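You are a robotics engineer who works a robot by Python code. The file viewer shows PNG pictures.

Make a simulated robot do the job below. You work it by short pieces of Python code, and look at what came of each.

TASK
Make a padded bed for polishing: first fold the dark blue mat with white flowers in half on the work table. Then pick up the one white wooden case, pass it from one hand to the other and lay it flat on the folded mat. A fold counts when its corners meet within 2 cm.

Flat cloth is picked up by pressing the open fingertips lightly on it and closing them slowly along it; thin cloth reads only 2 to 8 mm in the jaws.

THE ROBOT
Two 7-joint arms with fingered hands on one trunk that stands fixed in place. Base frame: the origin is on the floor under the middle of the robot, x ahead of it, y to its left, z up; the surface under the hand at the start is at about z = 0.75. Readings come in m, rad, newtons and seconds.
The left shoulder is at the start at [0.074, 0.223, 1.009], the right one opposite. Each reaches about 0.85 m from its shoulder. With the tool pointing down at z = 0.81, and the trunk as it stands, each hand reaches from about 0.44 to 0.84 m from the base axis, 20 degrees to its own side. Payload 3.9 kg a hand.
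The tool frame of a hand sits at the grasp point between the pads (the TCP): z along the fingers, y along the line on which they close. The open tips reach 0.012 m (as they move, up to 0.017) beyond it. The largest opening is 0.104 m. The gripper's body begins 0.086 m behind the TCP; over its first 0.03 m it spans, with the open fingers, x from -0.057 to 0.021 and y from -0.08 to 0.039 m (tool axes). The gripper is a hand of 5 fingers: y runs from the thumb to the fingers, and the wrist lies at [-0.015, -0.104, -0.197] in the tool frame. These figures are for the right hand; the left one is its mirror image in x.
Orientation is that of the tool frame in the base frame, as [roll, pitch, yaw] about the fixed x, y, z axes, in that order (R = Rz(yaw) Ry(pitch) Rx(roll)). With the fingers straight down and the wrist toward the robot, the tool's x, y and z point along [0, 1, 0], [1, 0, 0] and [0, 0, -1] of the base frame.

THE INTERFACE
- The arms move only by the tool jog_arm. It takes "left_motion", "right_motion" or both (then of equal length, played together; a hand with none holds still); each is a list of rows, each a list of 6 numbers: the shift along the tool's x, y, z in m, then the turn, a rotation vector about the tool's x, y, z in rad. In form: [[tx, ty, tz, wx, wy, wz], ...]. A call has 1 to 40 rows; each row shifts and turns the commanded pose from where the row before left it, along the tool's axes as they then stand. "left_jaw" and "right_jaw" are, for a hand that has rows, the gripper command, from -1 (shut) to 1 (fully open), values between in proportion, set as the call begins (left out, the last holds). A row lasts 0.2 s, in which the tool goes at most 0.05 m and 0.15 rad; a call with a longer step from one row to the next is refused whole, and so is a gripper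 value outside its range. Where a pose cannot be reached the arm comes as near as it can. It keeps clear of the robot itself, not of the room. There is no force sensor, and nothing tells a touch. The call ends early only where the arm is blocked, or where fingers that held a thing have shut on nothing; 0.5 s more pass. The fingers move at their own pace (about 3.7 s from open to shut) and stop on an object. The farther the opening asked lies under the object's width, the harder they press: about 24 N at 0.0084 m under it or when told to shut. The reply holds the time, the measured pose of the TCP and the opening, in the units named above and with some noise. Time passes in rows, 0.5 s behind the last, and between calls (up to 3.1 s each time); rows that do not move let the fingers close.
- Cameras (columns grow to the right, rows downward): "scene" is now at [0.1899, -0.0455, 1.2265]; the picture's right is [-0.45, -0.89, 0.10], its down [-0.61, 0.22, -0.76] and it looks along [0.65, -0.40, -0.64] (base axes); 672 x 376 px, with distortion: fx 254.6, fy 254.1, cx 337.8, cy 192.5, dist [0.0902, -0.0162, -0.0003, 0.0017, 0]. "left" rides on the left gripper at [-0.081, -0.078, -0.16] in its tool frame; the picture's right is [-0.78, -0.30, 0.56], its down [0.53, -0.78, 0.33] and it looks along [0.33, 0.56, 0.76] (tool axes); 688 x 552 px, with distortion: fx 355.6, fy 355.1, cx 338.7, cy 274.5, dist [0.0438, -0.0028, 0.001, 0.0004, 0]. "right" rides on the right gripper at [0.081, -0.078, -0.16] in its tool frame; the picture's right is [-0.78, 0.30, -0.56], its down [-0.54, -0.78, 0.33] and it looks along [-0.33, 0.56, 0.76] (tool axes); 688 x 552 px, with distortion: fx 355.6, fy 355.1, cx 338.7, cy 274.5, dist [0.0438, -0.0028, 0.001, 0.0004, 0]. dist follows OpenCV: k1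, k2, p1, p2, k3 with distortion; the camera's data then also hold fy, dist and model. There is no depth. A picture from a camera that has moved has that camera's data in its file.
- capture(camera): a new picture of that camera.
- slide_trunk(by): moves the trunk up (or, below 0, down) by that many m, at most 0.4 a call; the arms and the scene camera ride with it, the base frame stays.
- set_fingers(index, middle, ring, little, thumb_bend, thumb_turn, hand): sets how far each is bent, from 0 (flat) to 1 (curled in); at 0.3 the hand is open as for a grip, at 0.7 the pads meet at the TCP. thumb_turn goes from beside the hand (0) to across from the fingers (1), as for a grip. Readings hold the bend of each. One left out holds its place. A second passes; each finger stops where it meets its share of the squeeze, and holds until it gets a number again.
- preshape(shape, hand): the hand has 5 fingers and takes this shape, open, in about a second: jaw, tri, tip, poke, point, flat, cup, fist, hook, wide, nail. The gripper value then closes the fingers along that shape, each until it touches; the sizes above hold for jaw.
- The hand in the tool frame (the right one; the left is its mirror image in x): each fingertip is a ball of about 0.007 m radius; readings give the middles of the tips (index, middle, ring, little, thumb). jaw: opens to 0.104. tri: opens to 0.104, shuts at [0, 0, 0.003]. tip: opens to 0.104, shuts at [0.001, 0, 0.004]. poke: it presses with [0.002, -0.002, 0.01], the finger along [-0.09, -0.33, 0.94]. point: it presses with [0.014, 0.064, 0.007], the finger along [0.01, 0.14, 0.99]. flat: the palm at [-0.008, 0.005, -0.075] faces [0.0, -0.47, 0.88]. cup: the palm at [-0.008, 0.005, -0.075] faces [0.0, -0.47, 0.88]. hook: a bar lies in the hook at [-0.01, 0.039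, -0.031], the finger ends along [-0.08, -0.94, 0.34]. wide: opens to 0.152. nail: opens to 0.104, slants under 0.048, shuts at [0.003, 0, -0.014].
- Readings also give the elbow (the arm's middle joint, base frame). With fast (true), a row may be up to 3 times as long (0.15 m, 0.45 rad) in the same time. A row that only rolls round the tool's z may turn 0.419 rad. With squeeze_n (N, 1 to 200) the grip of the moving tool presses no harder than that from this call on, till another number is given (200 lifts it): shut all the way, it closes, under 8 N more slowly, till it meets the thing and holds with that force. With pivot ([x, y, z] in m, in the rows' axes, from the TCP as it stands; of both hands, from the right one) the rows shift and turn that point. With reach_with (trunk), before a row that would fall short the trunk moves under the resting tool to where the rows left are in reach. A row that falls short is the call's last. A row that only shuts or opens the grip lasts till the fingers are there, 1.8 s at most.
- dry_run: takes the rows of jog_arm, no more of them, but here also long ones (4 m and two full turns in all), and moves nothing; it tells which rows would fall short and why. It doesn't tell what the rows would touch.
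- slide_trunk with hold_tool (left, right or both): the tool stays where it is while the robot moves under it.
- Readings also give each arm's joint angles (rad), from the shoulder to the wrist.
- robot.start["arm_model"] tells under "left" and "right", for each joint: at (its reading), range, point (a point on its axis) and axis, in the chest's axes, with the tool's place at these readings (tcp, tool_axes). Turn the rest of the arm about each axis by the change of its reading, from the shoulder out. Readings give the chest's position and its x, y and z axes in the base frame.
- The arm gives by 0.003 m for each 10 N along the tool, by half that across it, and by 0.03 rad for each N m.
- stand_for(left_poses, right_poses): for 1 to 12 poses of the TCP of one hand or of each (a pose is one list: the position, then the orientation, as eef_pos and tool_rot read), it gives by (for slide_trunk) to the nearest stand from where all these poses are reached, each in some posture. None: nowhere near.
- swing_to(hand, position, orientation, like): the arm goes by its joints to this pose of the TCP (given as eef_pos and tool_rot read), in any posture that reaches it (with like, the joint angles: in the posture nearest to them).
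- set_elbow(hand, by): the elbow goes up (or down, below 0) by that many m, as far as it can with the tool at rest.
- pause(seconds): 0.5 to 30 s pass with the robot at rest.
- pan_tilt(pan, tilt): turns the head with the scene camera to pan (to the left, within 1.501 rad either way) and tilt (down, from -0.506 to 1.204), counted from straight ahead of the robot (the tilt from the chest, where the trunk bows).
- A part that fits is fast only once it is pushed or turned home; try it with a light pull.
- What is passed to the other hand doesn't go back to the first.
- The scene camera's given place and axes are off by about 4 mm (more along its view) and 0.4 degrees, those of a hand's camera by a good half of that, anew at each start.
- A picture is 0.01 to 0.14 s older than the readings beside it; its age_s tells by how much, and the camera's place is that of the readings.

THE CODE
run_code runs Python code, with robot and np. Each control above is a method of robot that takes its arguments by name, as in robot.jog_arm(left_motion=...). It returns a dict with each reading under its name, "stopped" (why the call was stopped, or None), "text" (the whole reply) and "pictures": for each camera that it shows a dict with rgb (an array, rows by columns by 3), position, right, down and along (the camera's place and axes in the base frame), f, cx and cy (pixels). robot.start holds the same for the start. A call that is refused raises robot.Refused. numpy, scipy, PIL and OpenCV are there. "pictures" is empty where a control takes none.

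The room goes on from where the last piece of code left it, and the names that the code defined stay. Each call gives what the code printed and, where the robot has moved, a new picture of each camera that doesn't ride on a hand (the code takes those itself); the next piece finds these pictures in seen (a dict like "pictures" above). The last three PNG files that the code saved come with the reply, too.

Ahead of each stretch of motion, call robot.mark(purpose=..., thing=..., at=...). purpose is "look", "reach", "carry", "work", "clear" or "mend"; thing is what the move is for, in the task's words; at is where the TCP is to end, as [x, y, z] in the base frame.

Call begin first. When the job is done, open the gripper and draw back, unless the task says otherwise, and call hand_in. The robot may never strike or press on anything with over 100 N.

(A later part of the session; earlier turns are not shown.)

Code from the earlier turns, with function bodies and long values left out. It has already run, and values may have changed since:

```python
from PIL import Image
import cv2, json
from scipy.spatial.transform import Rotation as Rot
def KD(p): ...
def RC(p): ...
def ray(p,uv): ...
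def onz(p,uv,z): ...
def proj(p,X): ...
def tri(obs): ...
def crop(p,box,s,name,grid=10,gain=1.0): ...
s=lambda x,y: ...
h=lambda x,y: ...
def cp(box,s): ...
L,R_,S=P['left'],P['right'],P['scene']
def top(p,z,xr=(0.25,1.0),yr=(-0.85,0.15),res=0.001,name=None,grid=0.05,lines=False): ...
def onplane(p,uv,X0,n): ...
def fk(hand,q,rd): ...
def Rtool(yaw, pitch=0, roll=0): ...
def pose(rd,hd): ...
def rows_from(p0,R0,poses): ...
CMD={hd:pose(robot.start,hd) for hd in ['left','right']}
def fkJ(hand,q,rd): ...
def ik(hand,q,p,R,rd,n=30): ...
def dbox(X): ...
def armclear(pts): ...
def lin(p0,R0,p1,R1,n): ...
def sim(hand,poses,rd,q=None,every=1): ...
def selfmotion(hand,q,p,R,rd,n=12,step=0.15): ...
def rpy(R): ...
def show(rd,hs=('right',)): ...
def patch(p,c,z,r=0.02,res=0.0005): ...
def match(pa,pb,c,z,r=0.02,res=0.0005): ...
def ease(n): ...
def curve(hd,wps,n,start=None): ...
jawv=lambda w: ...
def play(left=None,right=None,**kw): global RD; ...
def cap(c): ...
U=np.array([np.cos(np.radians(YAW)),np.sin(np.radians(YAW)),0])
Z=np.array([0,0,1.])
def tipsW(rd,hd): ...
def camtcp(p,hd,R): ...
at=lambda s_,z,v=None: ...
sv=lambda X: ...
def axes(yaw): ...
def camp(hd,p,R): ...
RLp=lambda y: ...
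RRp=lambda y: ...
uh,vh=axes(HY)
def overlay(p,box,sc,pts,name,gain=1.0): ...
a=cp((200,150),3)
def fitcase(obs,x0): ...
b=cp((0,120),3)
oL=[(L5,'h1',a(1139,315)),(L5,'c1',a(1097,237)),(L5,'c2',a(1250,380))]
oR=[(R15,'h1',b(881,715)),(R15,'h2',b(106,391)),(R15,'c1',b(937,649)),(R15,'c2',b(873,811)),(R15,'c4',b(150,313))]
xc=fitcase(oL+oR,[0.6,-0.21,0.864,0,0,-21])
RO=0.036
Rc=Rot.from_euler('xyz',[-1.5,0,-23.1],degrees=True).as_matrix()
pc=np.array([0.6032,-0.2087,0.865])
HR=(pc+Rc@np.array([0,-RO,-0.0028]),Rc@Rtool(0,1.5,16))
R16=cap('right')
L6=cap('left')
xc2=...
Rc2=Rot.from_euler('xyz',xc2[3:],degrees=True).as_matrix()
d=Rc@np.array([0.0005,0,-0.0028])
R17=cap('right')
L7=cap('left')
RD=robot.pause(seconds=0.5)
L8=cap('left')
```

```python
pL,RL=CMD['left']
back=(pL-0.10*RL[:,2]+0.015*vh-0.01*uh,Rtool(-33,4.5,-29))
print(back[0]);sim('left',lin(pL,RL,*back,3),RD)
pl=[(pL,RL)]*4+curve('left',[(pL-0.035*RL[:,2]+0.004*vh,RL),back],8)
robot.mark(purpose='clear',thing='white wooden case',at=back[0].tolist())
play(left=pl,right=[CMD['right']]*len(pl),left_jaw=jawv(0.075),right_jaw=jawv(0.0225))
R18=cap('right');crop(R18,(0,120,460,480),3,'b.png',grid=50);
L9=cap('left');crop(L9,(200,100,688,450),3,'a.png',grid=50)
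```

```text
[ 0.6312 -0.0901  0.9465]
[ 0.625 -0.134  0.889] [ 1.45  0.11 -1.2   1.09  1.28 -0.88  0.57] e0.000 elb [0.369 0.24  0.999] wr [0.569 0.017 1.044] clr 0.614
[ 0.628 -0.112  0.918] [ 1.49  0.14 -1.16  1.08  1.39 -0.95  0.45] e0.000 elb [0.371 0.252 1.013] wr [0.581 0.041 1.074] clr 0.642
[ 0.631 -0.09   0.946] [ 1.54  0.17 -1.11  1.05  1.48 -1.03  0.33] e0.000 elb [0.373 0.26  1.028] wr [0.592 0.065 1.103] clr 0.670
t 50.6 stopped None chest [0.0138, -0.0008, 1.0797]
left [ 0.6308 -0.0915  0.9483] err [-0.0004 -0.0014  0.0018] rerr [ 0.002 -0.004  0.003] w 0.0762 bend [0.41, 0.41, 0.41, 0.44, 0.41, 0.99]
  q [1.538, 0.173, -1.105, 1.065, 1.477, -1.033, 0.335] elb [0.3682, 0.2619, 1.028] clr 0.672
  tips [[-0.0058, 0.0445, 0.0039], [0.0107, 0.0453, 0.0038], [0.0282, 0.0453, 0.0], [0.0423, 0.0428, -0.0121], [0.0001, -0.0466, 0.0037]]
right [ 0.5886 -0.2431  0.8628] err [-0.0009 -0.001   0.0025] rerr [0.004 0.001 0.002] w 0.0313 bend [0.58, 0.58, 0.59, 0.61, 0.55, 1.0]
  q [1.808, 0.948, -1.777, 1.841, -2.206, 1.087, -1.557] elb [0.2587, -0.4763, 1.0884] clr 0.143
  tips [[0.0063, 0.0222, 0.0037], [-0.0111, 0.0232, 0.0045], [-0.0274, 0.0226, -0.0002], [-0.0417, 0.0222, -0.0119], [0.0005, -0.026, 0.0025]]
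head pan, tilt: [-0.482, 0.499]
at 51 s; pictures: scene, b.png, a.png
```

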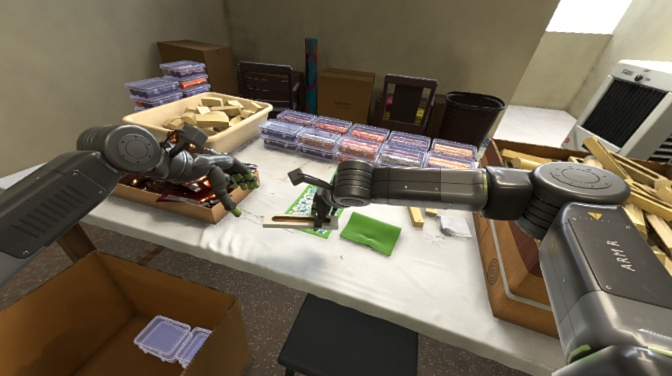

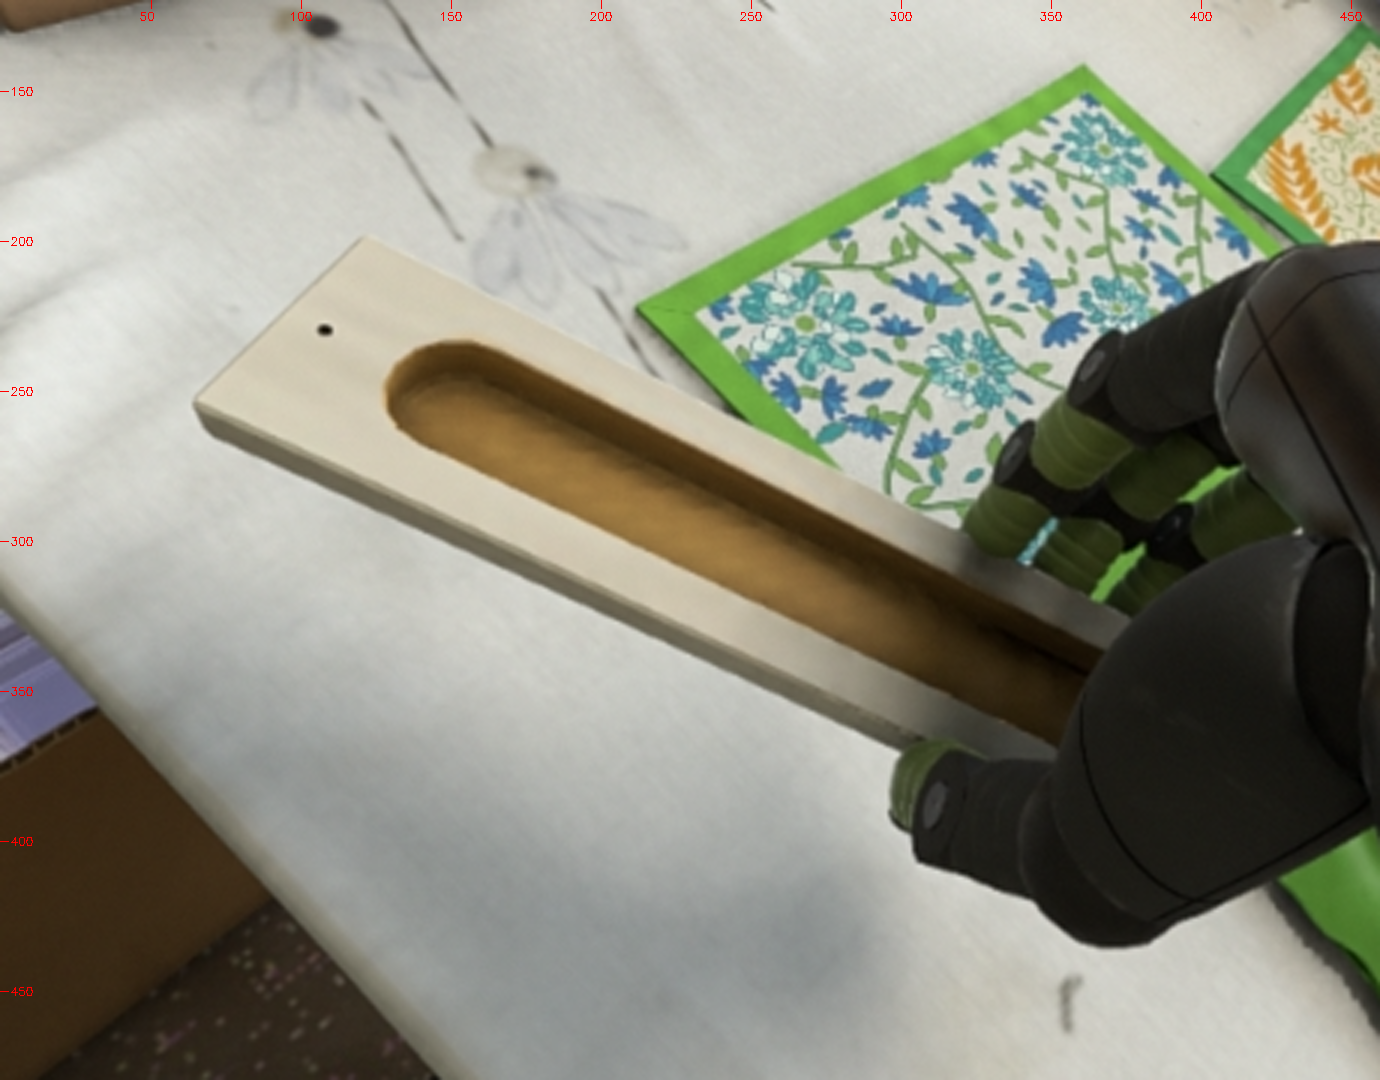

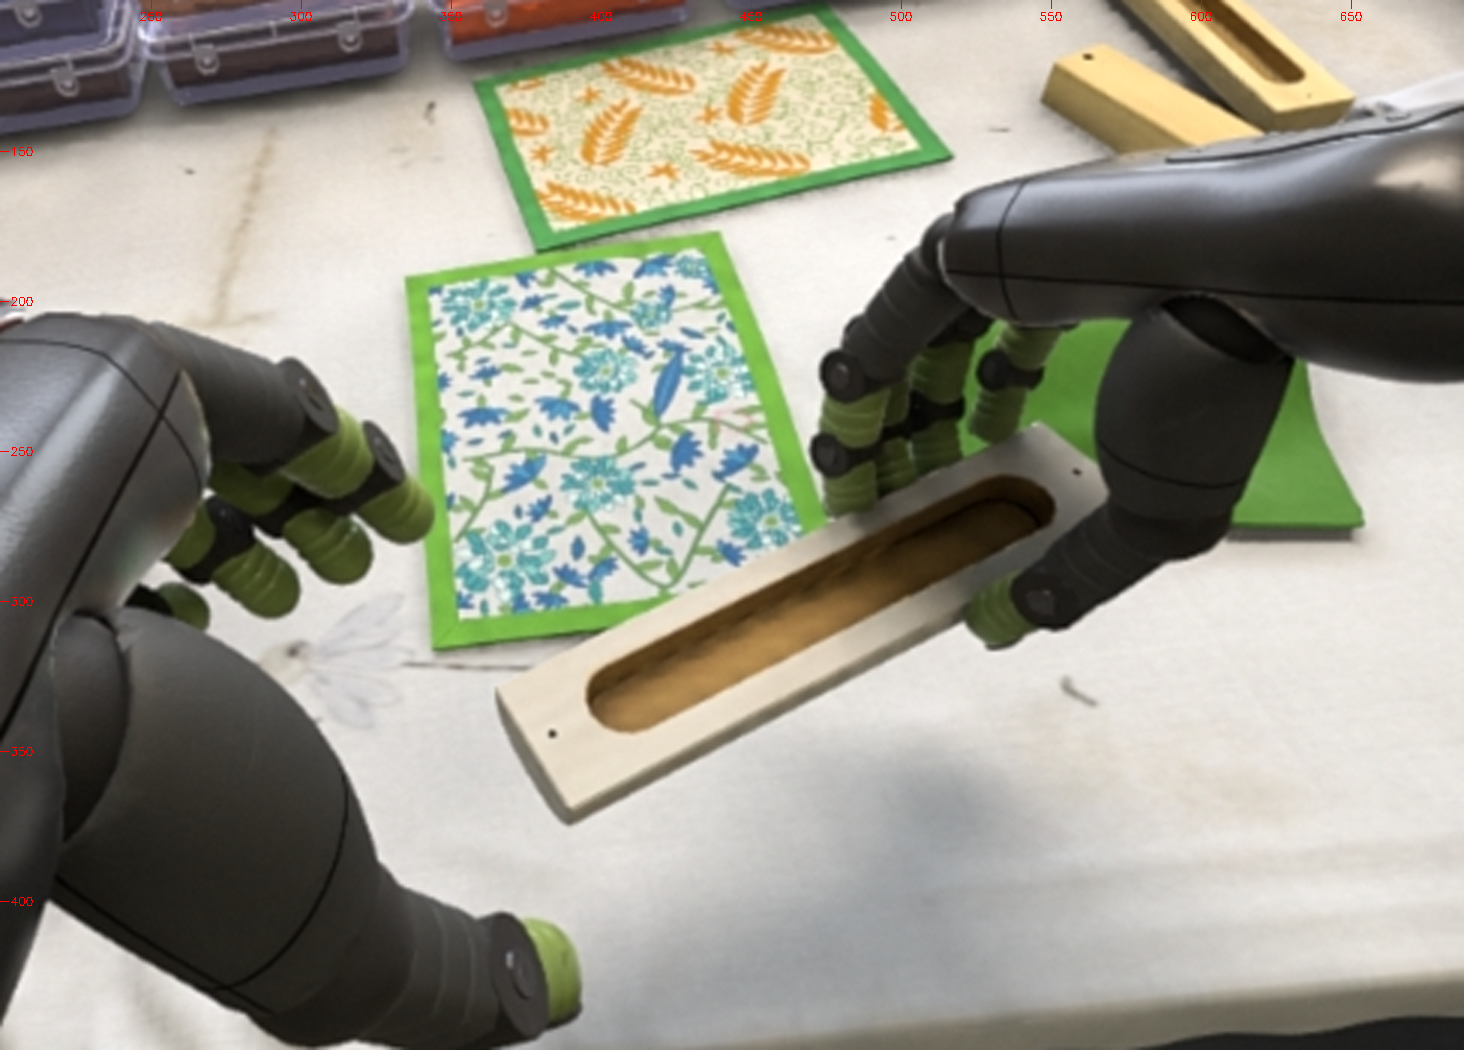

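```python
a=cp((200,100),3)
xc3=fitcase([(L9,'h1',a(1077,471)),(L9,'h2',a(552,734)),(L9,'c1',a(1040,422)),(L9,'c4',a(496,690)),(L9,'c3',a(570,812)),(R18,'h2',b(325,330)),(R18,'c4',b(364,235)),(R18,'c3',b(194,401))],xc2)
Rc3=Rot.from_euler('xyz',xc3[3:],degrees=True).as_matrix()
pC,RCm=CMD['right']
Trel=(Rc3.T@(pC-xc3[:3]),Rc3.T@RCm)
def handfor(p,yaw):
    R=Rot.from_euler('z',yaw,degrees=True).as_matrix();return (p+R@Trel[0],R@Trel[1])
SP=0.059
hover=handfor(at(SP,0.812,-0.001),-52.7);place=handfor(at(SP,0.7795,-0.001),-52.7)
mid=handfor(at(SP-0.012,0.842,0.012),-49)
ps=curve('right',[mid,hover],14)
sim('right',ps+[place],RD,every=2)
print(robot.dry_run(right_motion=rows_from(*CMD['right'],ps+[place]))['text'][:80])
robot.mark(purpose='carry',thing='white wooden case',at=place[0].tolist())
play(right=ps)
sim('right',[place],RD)
R19=cap('right');crop(R19,(0,120,460,520),3,'b.png',grid=50);
L10=cap('left');crop(L10,(440,110,688,330),5,'a.png',grid=50)
S19=cap('scene');crop(S19,(300,120,672,376),4,'c.png',grid=20)
```

```text
fit [  0.6028  -0.2106   0.8656   1.3423  -0.876  -23.0592] res [-0.3  0.2  1.5  2.7  0.7 -0.1  0.4  2.6  1.   1.4  1.5 -0.7 -0.7 -1.5  1.2 -2. ]
[ 0.588 -0.251  0.86 ] [ 1.8   0.96 -1.78  1.84 -2.22  1.08 -1.56] e0.000 elb [ 0.254 -0.48   1.089] wr [ 0.463 -0.265  1.045] clr 0.140
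[ 0.583 -0.284  0.86 ] [ 1.8   1.03 -1.79  1.84 -2.22  1.09 -1.55] e0.000 elb [ 0.237 -0.491  1.089] wr [ 0.458 -0.288  1.045] clr 0.136
[ 0.576 -0.327  0.858] [ 1.81  1.1  -1.8   1.84 -2.22  1.11 -1.54] e0.000 elb [ 0.217 -0.504  1.087] wr [ 0.453 -0.318  1.044] clr 0.131
[ 0.569 -0.368  0.853] [ 1.81  1.16 -1.8   1.82 -2.23  1.13 -1.52] e0.000 elb [ 0.199 -0.514  1.085] wr [ 0.448 -0.347  1.04 ] clr 0.125
[ 0.563 -0.402  0.845] [ 1.8   1.2  -1.81  1.8  -2.25  1.14 -1.48] e0.000 elb [ 0.187 -0.52   1.082] wr [ 0.445 -0.369  1.033] clr 0.118
[ 0.558 -0.426  0.837] [ 1.78  1.23 -1.82  1.78 -2.27  1.15 -1.44] e0.000 elb [ 0.18  -0.523  1.08 ] wr [ 0.443 -0.384  1.024] clr 0.111
[ 0.554 -0.437  0.814] [ 1.74  1.23 -1.84  1.76 -2.31  1.13 -1.37] e0.000 elb [ 0.18  -0.523  1.074] wr [ 0.442 -0.39   1.002] clr 0.100
[ 0.554 -0.44   0.775] [ 1.67  1.2  -1.87  1.73 -2.38  1.06 -1.29] e0.000 elb [ 0.187 -0.52   1.063] wr [ 0.442 -0.391  0.963] clr 0.084
every row is in reach
right fingertips at the last pose, as now bent (base frame
t 53.9 stopped None chest [0.0138, -0.0031, 1.0774]
right [ 0.5521 -0.4408  0.8094] err [-0.0016 -0.0011  0.0019] rerr [ 0.007 -0.001 -0.   ] w 0.031 bend [0.58, 0.58, 0.58, 0.6, 0.55, 1.0]
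  q [1.733, 1.232, -1.831, 1.772, -2.311, 1.136, -1.365] elb [0.1776, -0.5248, 1.0701] clr 0.096
  tips [[0.0078, 0.0231, 0.0041], [-0.0111, 0.0232, 0.0045], [-0.029, 0.023, -0.0001], [-0.0417, 0.0222, -0.0119], [0.0005, -0.026, 0.0025]]
head pan, tilt: [-0.482, 0.499]
[ 0.554 -0.44   0.775] [ 1.66  1.2  -1.86  1.73 -2.38  1.07 -1.29] e0.000 elb [ 0.187 -0.522  1.061] wr [ 0.442 -0.391  0.963] clr 0.082
at 54 s; pictures: scene, b.png, a.png, c.png
```

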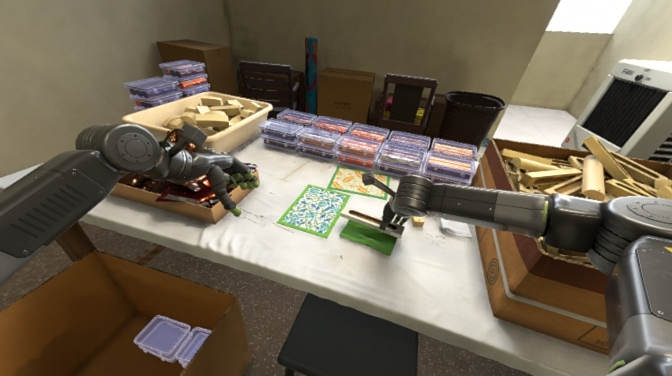

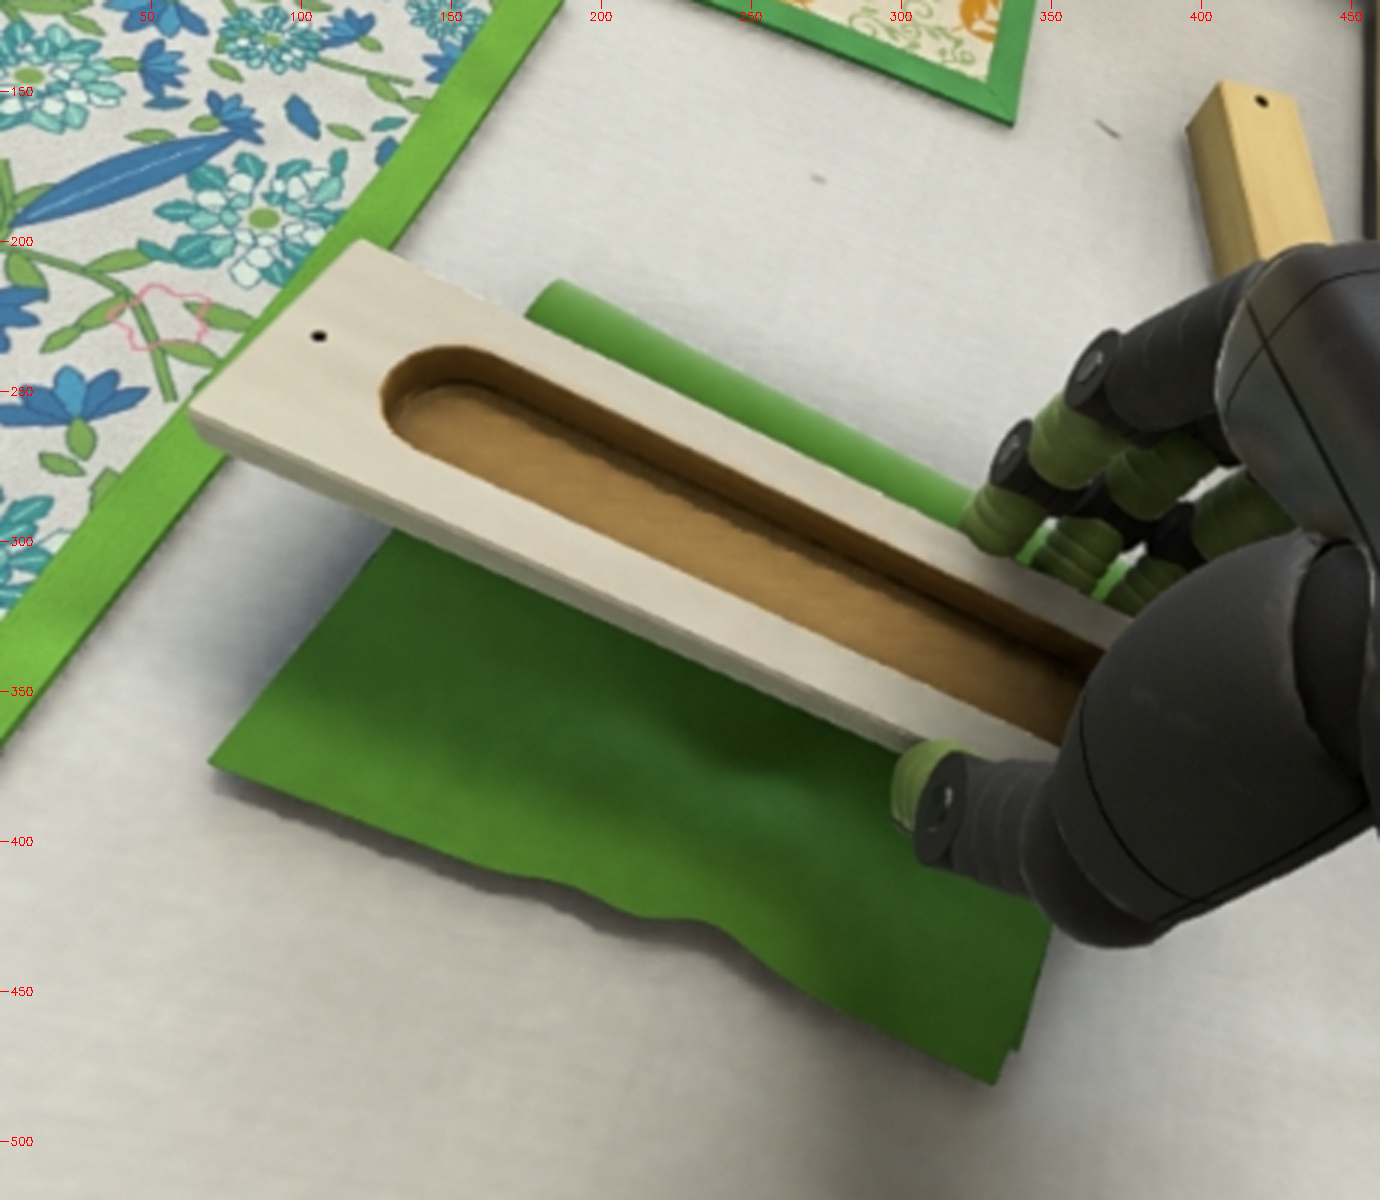

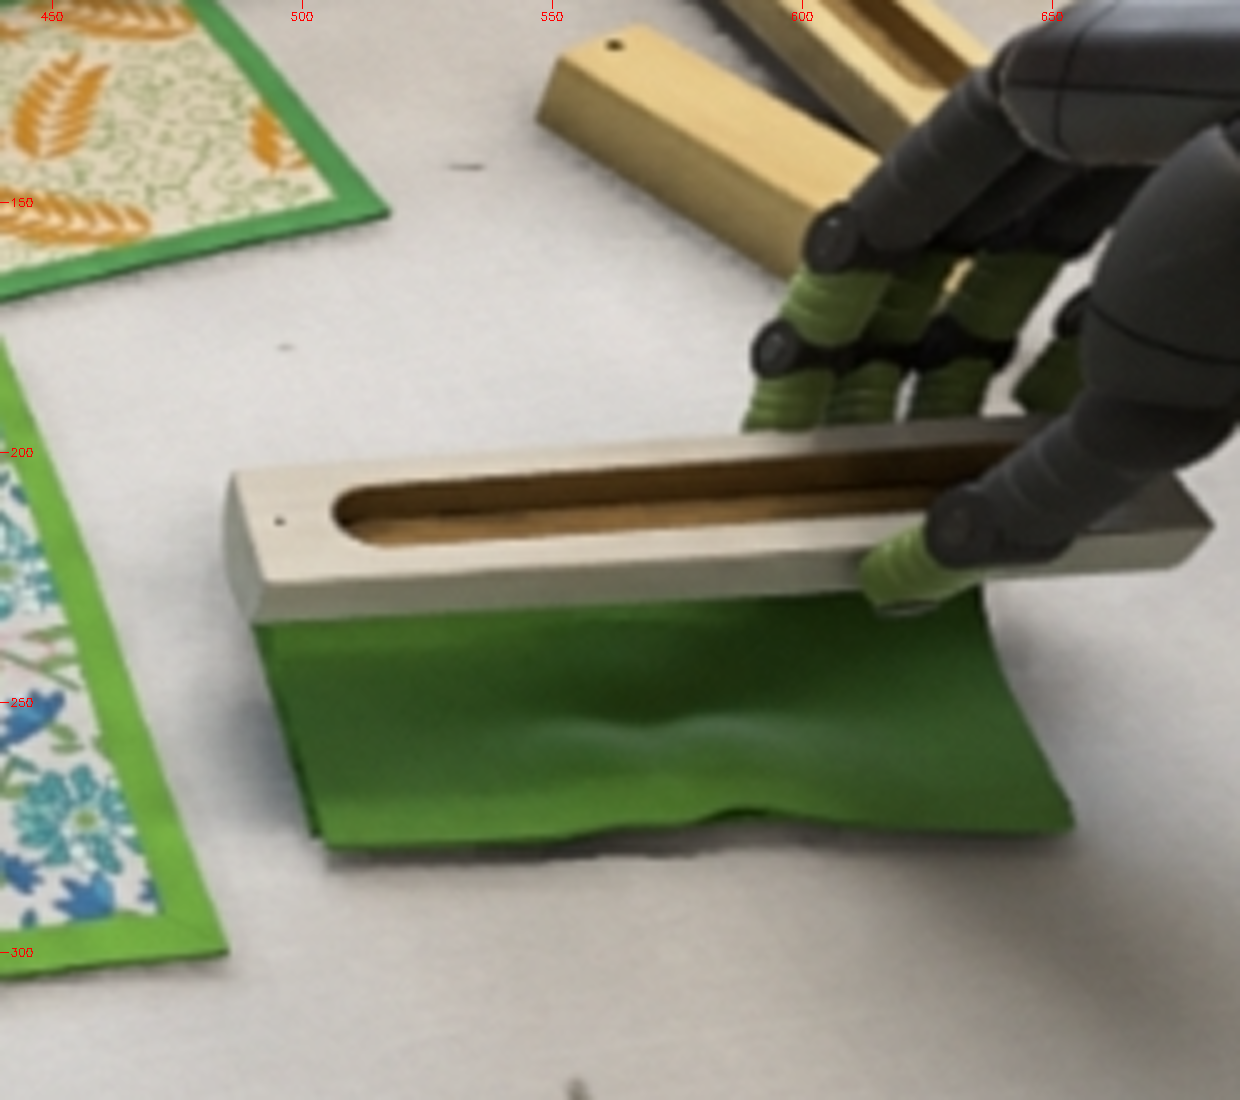

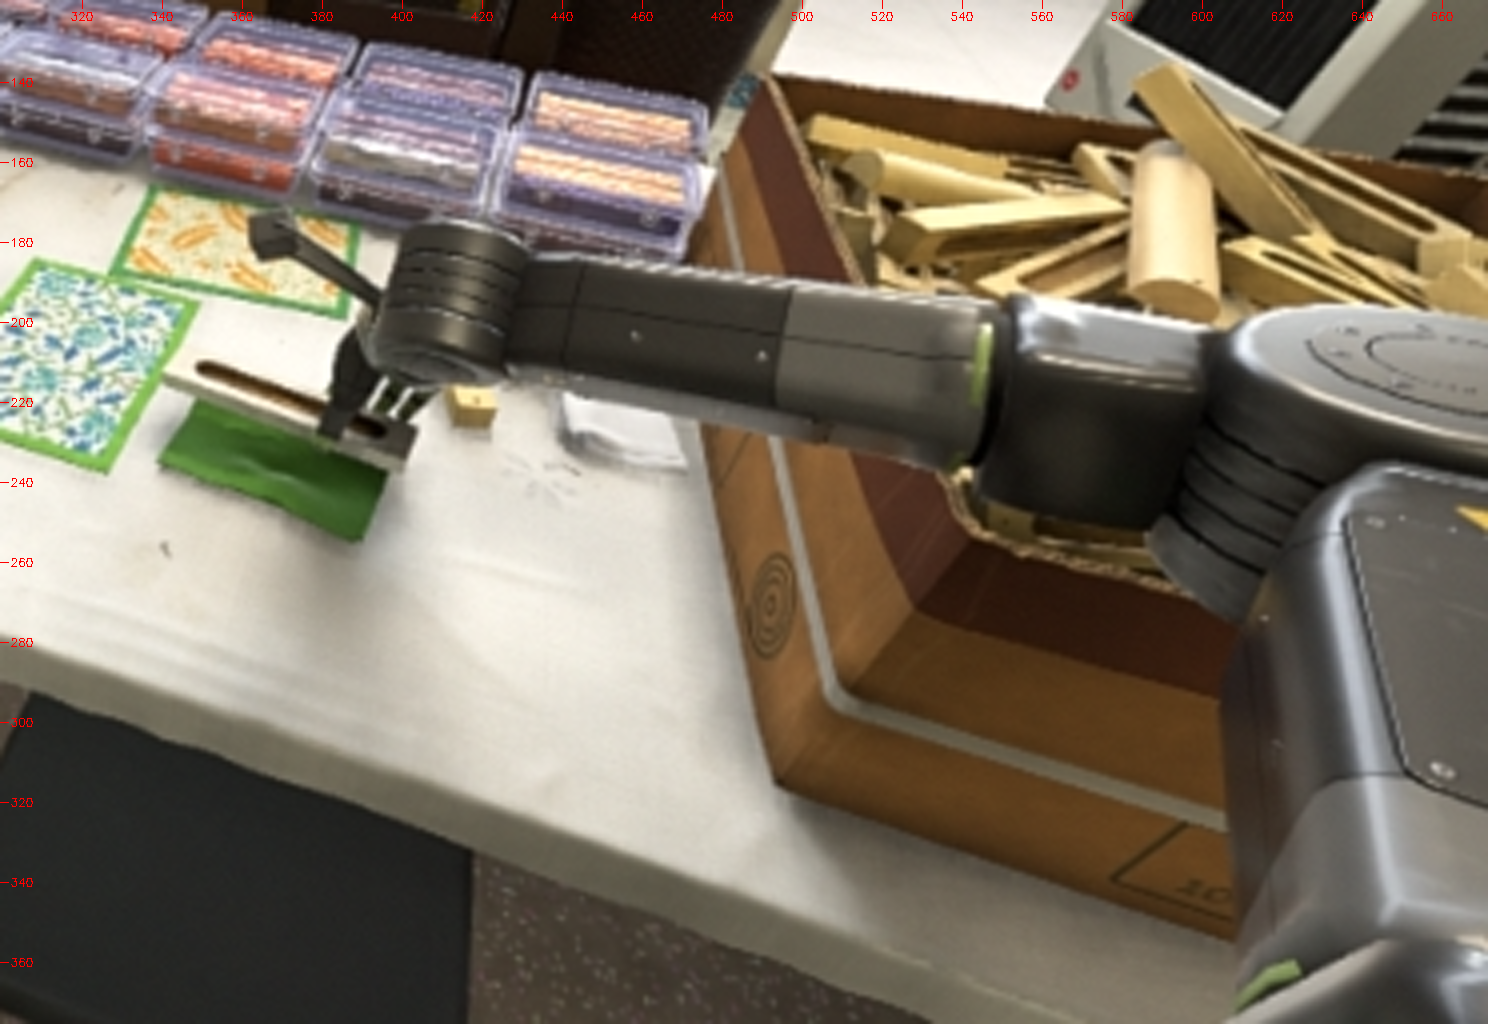

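```python
a=cp((440,110),5)
xc4=fitcase([(L10,'h2',a(280,521)),(L10,'c4',a(233,472)),(L10,'c3',a(266,584)),(L10,'c2',a(1215,525)),(R19,'h2',b(319,336)),(R19,'c4',b(359,238)),(R19,'c3',b(187,411))],np.r_[at(SP,0.812,0),0,0,-52.7])
print(sv(xc4[:3]))
print('corners',sv(tri([(L10,a(326,843)),(R19,b(207,762))])[0]),sv(tri([(L10,a(1075,823)),(R19,b(996,1085))])[0]),sv(onz(L10,a(311,836),.753)),sv(onz(R19,b(1020,1051),.753)))
Rc4=Rot.from_euler('xyz',xc4[3:],degrees=True).as_matrix()
if abs(xc4[3])<3 and abs(xc4[4])<4:
    pC,RCm=CMD['right'];Trel=(Rc4.T@(pC-xc4[:3]),Rc4.T@RCm)
    place=handfor(at(SP,0.7795,-0.001),-52.7)
    play(right=curve('right',[place],8))
    R20=cap('right');crop(R20,(0,120,460,520),3,'b.png',grid=50);
    L11=cap('left');crop(L11,(440,140,688,330),5,'a.png',grid=50)
```

```text
fit [  0.5815  -0.4188   0.811    0.011   -1.549  -52.4479] res [ 0.4  1.2  0.4  0.4  0.4  0.7  0.5  0.3  0.7  0.4 -1.8 -0.3  0.8 -1.4]
[ 0.0593 -0.0006  0.811 ]
corners [0.0055 0.0759 0.7593] [ 0.0016 -0.0745  0.7607] [0.0131 0.0766 0.753 ] [ 0.0094 -0.0802  0.753 ]
t 55.9 stopped None chest [0.0137, -0.0031, 1.0775]
right [ 0.5528 -0.4401  0.7771] err [-0.0002 -0.0005  0.001 ] rerr [ 0.001 -0.002  0.004] w 0.0295 bend [0.58, 0.58, 0.59, 0.61, 0.56, 1.0]
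  q [1.67, 1.206, -1.843, 1.726, -2.33, 1.082, -1.326] elb [0.1847, -0.5224, 1.0591] clr 0.084
  tips [[0.0063, 0.0223, 0.0045], [-0.0113, 0.0219, 0.0038], [-0.0269, 0.0221, 0.0005], [-0.0422, 0.021, -0.0117], [0.0014, -0.0265, 0.0029]]
head pan, tilt: [-0.482, 0.499]
at 56 s; pictures: scene, b.png, a.png
```

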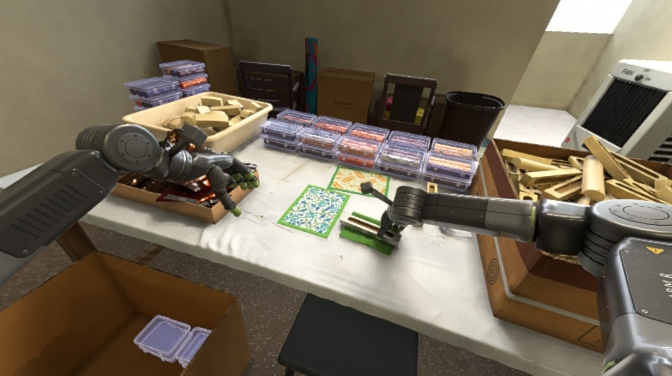

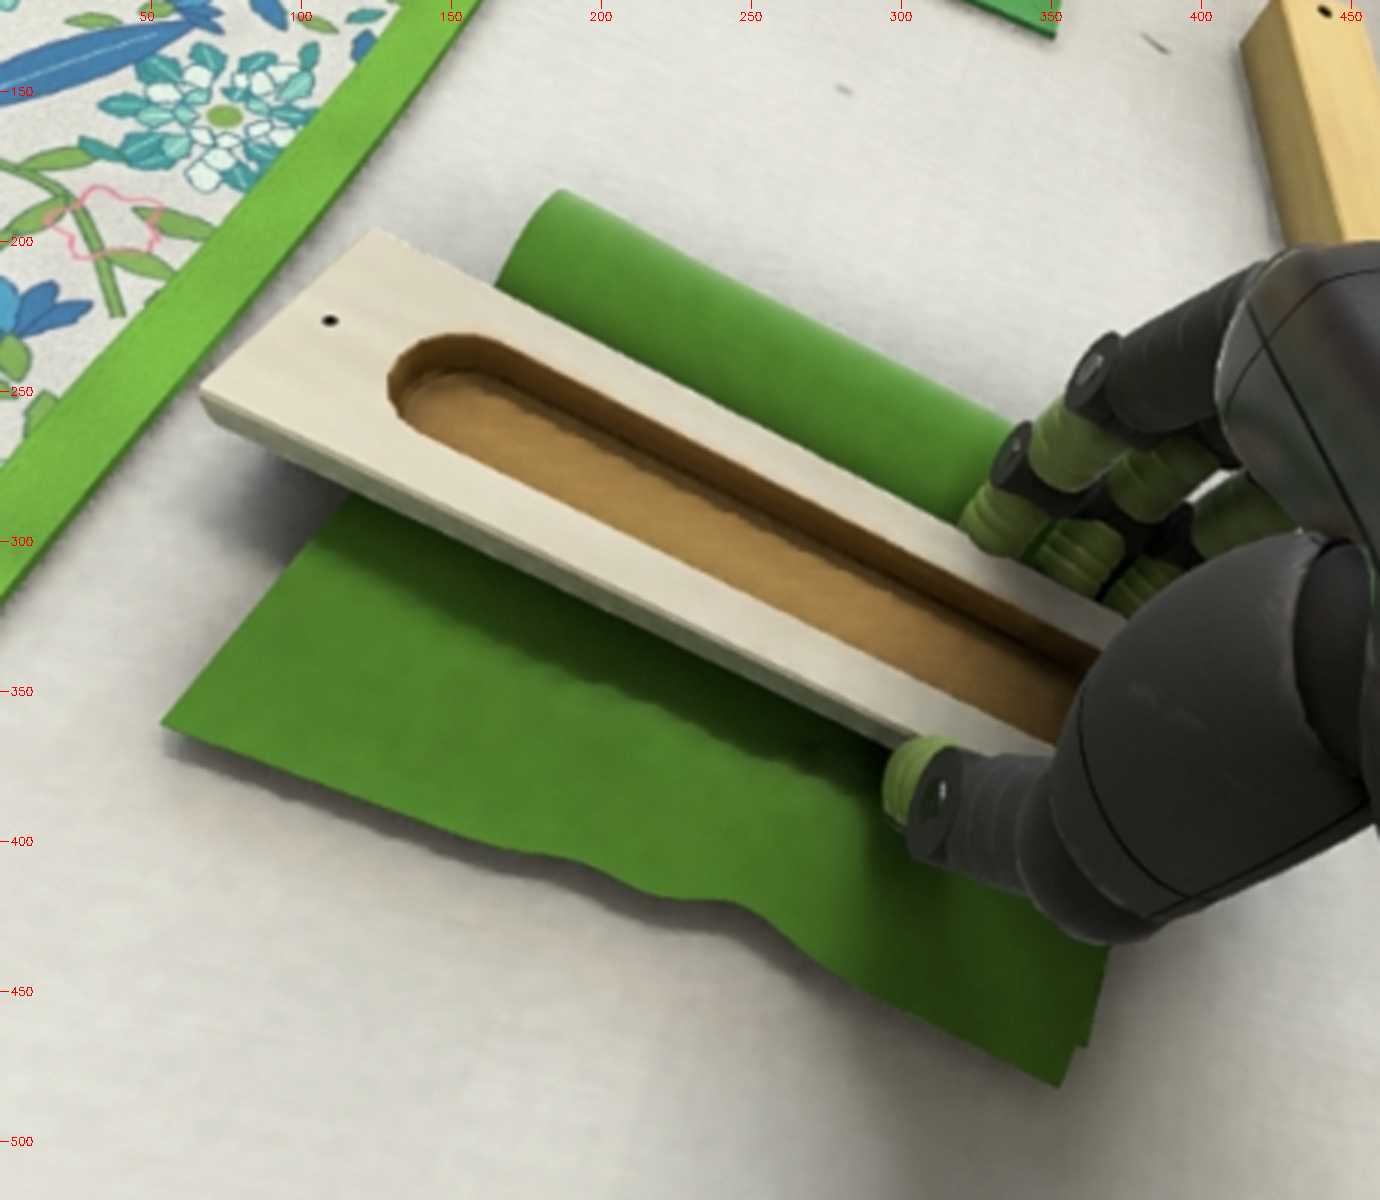

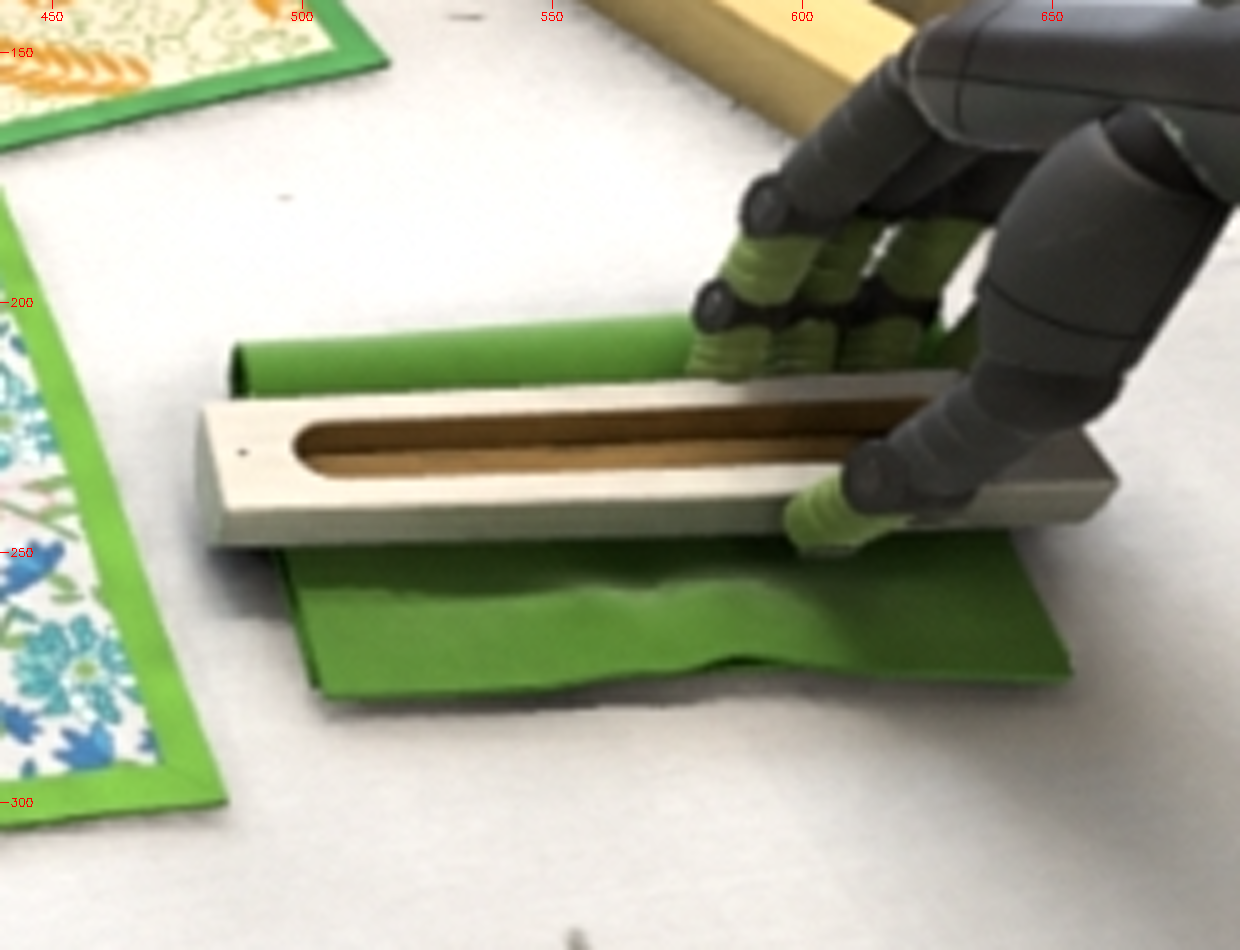

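```python
a=cp((440,140),5)
xc5=fitcase([(L11,'h2',a(243,452)),(L11,'c4',a(201,404)),(L11,'c3',a(229,513)),(L11,'c2',a(1119,483)),(R20,'h2',b(330,320)),(R20,'c4',b(373,224)),(R20,'c3',b(197,391))],np.r_[at(SP,0.78,0),0,0,-52.7])
pP,RP=CMD['right'];pP=pP-0.0008*Z
end=(pP+0.14*Z-0.045*U,Rtool(-50,0,12))
ps=[(pP,RP)]*5+curve('right',[(pP+0.05*Z-0.002*U,RP),end],10,start=(pP,RP))
sim('right',ps,RD,every=5)
if xc5[2]<0.781:
    robot.mark(purpose='clear',thing='white wooden case',at=end[0].tolist())
    play(right=ps,right_jaw=jawv(0.075))
    R21=cap('right');crop(R21,(60,150,460,480),3,'b.png',grid=50);
    L12=cap('left');crop(L12,(440,140,688,330),5,'a.png',grid=50)
    S21=cap('scene');crop(S21,(240,140,500,290),5,'c.png',grid=20)
```

```text
fit [  0.5839  -0.4201   0.7797  -0.3431  -1.0571 -54.889 ] res [ 0.3  0.7  0.6 -0.1 -0.4 -0.2  0.4  0.3  0.5  0.7 -1.8  0.1  0.9 -1.1]
[ 0.553 -0.44   0.775] [ 1.66  1.2  -1.85  1.72 -2.34  1.07 -1.32] e0.000 elb [ 0.187 -0.522  1.061] wr [ 0.444 -0.395  0.966] clr 0.082
[ 0.553 -0.44   0.782] [ 1.67  1.21 -1.84  1.73 -2.32  1.08 -1.33] e0.000 elb [ 0.185 -0.523  1.063] wr [ 0.444 -0.395  0.973] clr 0.085
[ 0.545 -0.429  0.868] [ 1.83  1.26 -1.77  1.83 -2.2   1.27 -1.46] e0.000 elb [ 0.171 -0.529  1.084] wr [ 0.436 -0.384  1.058] clr 0.122
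[ 0.525 -0.404  0.915] [ 1.93  1.27 -1.72  1.94 -2.14  1.41 -1.49] e0.000 elb [ 0.165 -0.531  1.095] wr [ 0.416 -0.36   1.105] clr 0.145
t 60.0 stopped None chest [0.0114, -0.003, 1.0799]
right [ 0.5254 -0.4058  0.9171] err [ 0.0001 -0.0017  0.0018] rerr [0.001 0.004 0.   ] w 0.0769 bend [0.41, 0.41, 0.41, 0.42, 0.4, 0.99]
  q [1.911, 1.271, -1.705, 1.937, -2.143, 1.41, -1.492] elb [0.1621, -0.5323, 1.0964] clr 0.147
  tips [[0.0064, 0.0439, 0.0045], [-0.011, 0.044, 0.0043], [-0.0277, 0.0454, 0.0002], [-0.0424, 0.0459, -0.0149], [0.0, -0.0451, 0.0035]]
head pan, tilt: [-0.482, 0.499]
at 60 s; pictures: scene, b.png, a.png, c.png
```

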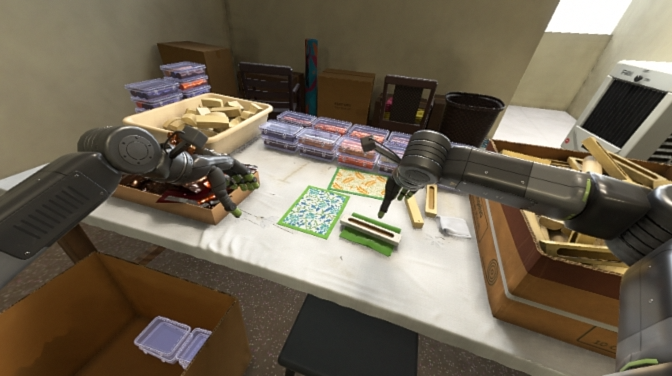

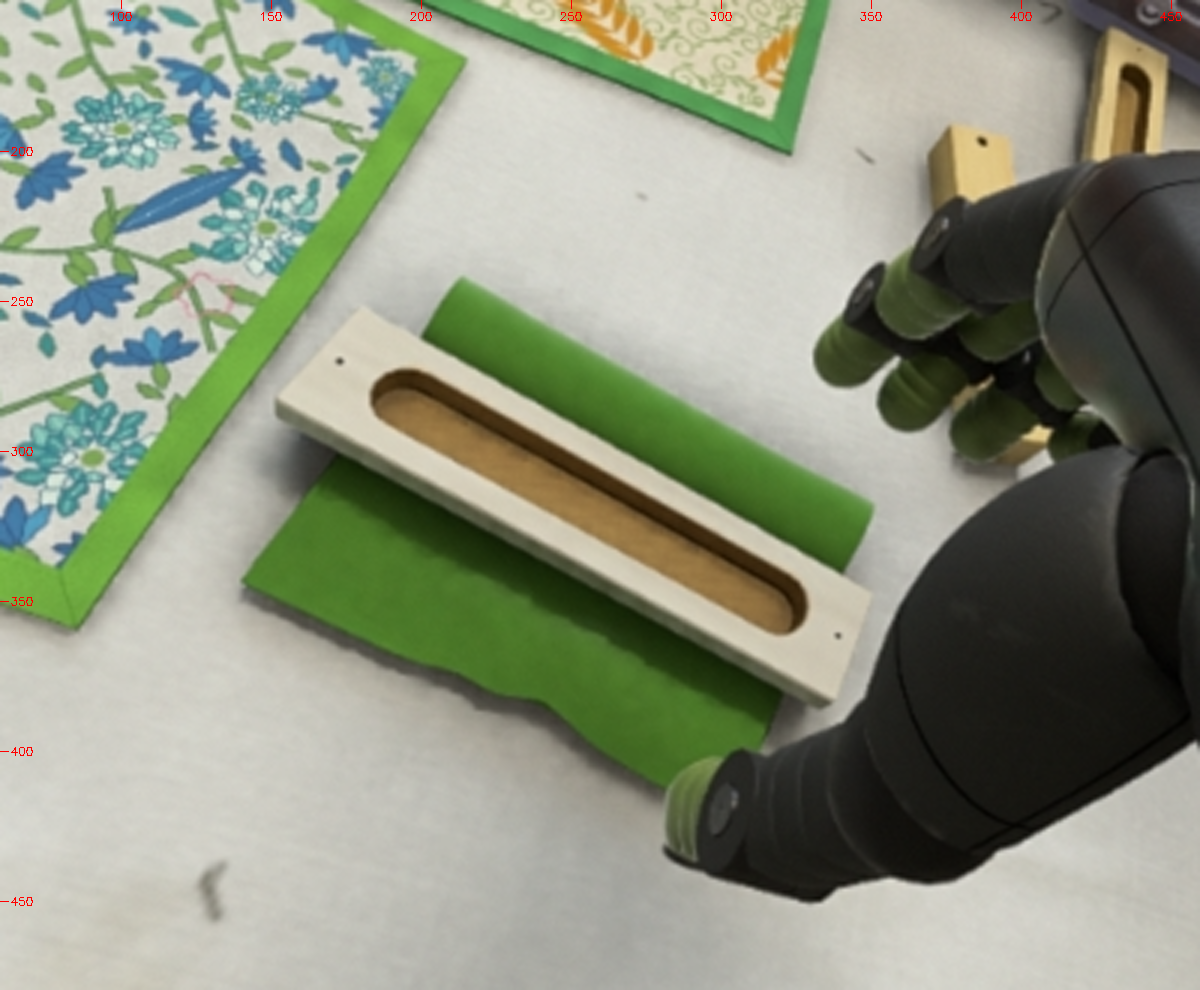

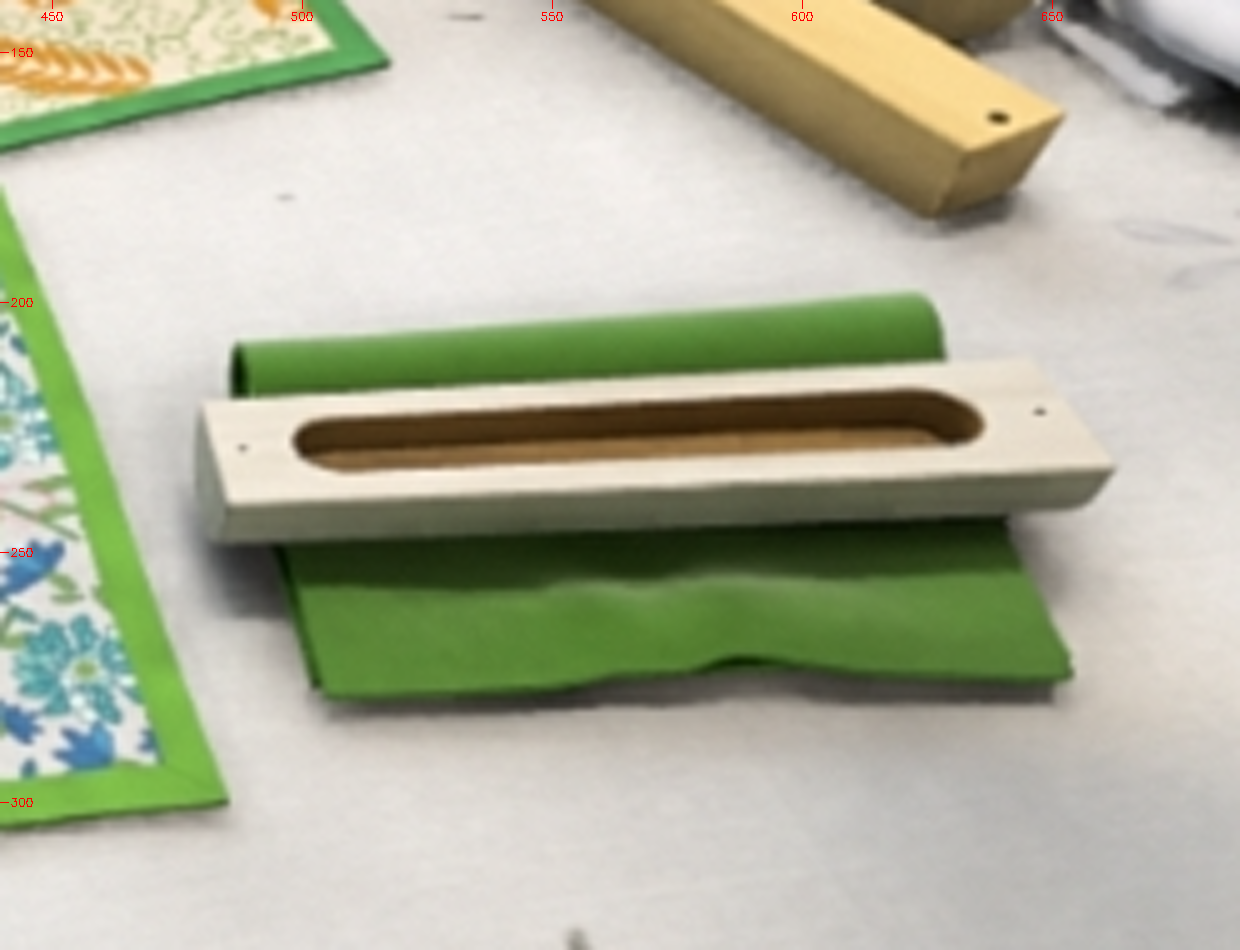

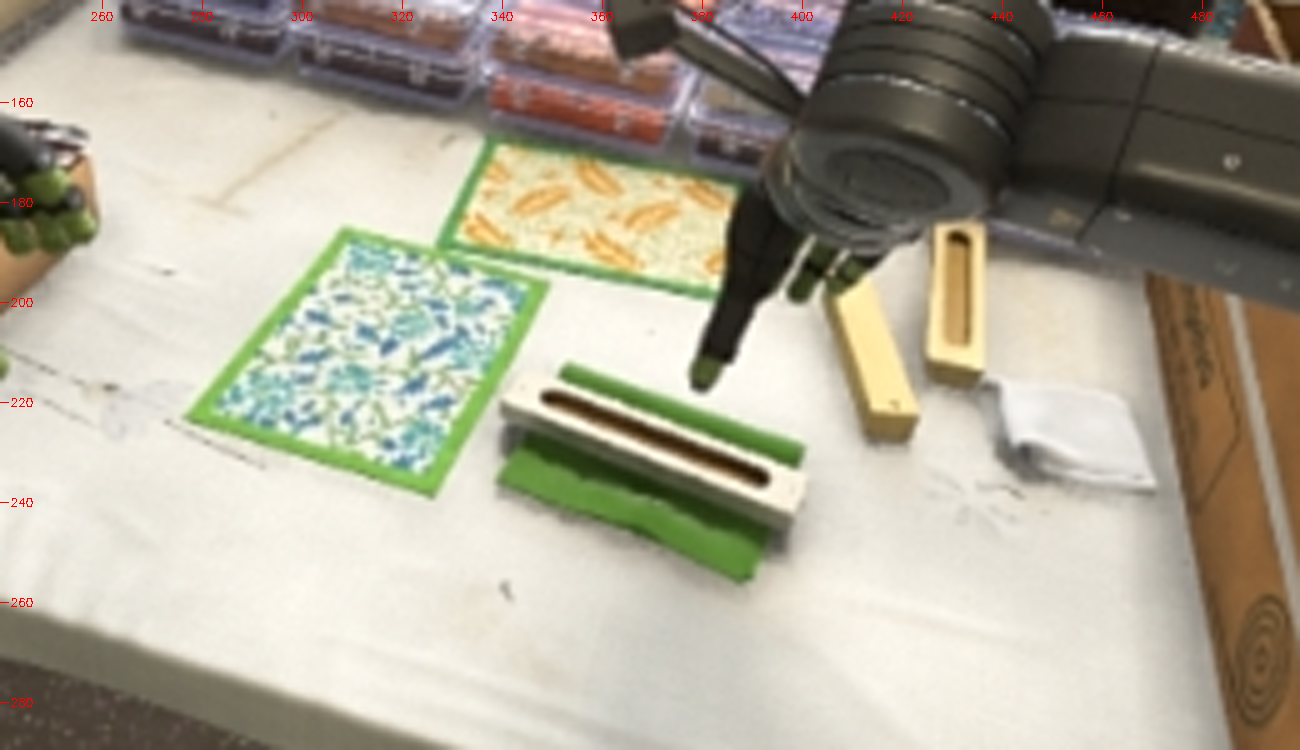

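```python
b=cp((60,150),3)
xf=fitcase([(L12,'h2',a(243,448)),(L12,'h1',a(1040,411)),(L12,'c4',a(201,403)),(L12,'c3',a(229,506)),(L12,'c2',a(1117,466)),(R21,'h2',b(340,361)),(R21,'h1',b(838,635)),(R21,'c4',b(362,306)),(R21,'c3',b(275,402)),(R21,'c1',b(872,596)),(R21,'c2',b(833,700))],xc5)
print(sv(xf[:3]))
L13=cap('left');print('change',np.abs(cv2.GaussianBlur(L13['rgb'][190:290,470:670].astype(float)-L12['rgb'][190:290,470:670],(5,5),0)).max())
tl=onz(L12,a(327,693),.759);tr=onz(L12,a(1074,675),.759)
print(sv(tl),sv(tr),np.linalg.norm(tl-at(0.0125,0.753,0.0775)),np.linalg.norm(tr-at(0.0098,0.753,-0.0802)))
S22=cap('scene')
A=top(S,0.753,xr=(0.2,1.05),yr=(-0.95,0.15),res=0.0015);B=top(S22,0.753,xr=(0.2,1.05),yr=(-0.95,0.15),res=0.0015)
Image.fromarray(np.hstack([A,B])).save('a.png')
```

```text
fit [  0.5853  -0.4218   0.7796  -0.2746   1.8337 -54.0144] res [ 0.   1.   0.1  0.9  0.   0.2 -0.3  0.2 -0.1  0.9  0.   0.1  0.2  0.2 -1.4 -0.2  0.3 -1.7  1.3 -0.2  1.2  0. ]
[0.0639 0.0006 0.7796]
change 15.91015625
[0.0064 0.0759 0.759 ] [ 0.0022 -0.0756  0.759 ] 0.008713616212565835 0.010717224924225773
at 60 s; pictures: a.png
```

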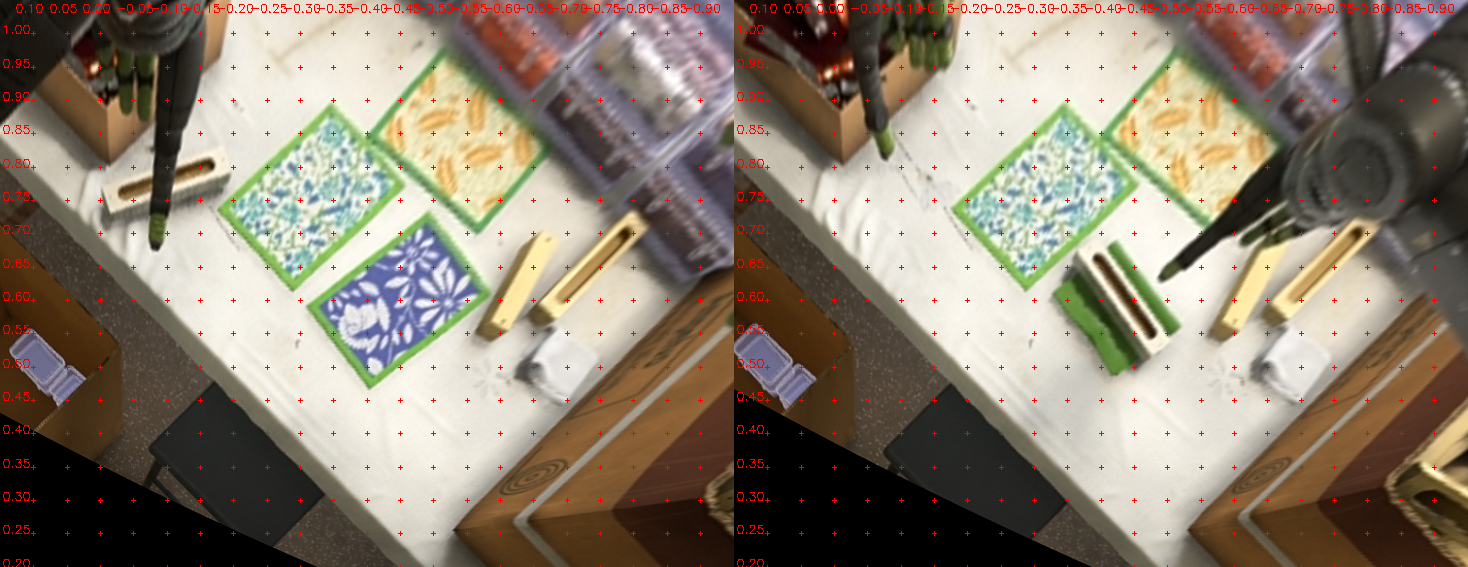

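Request:
hand_in()

```text
Handed in.
```

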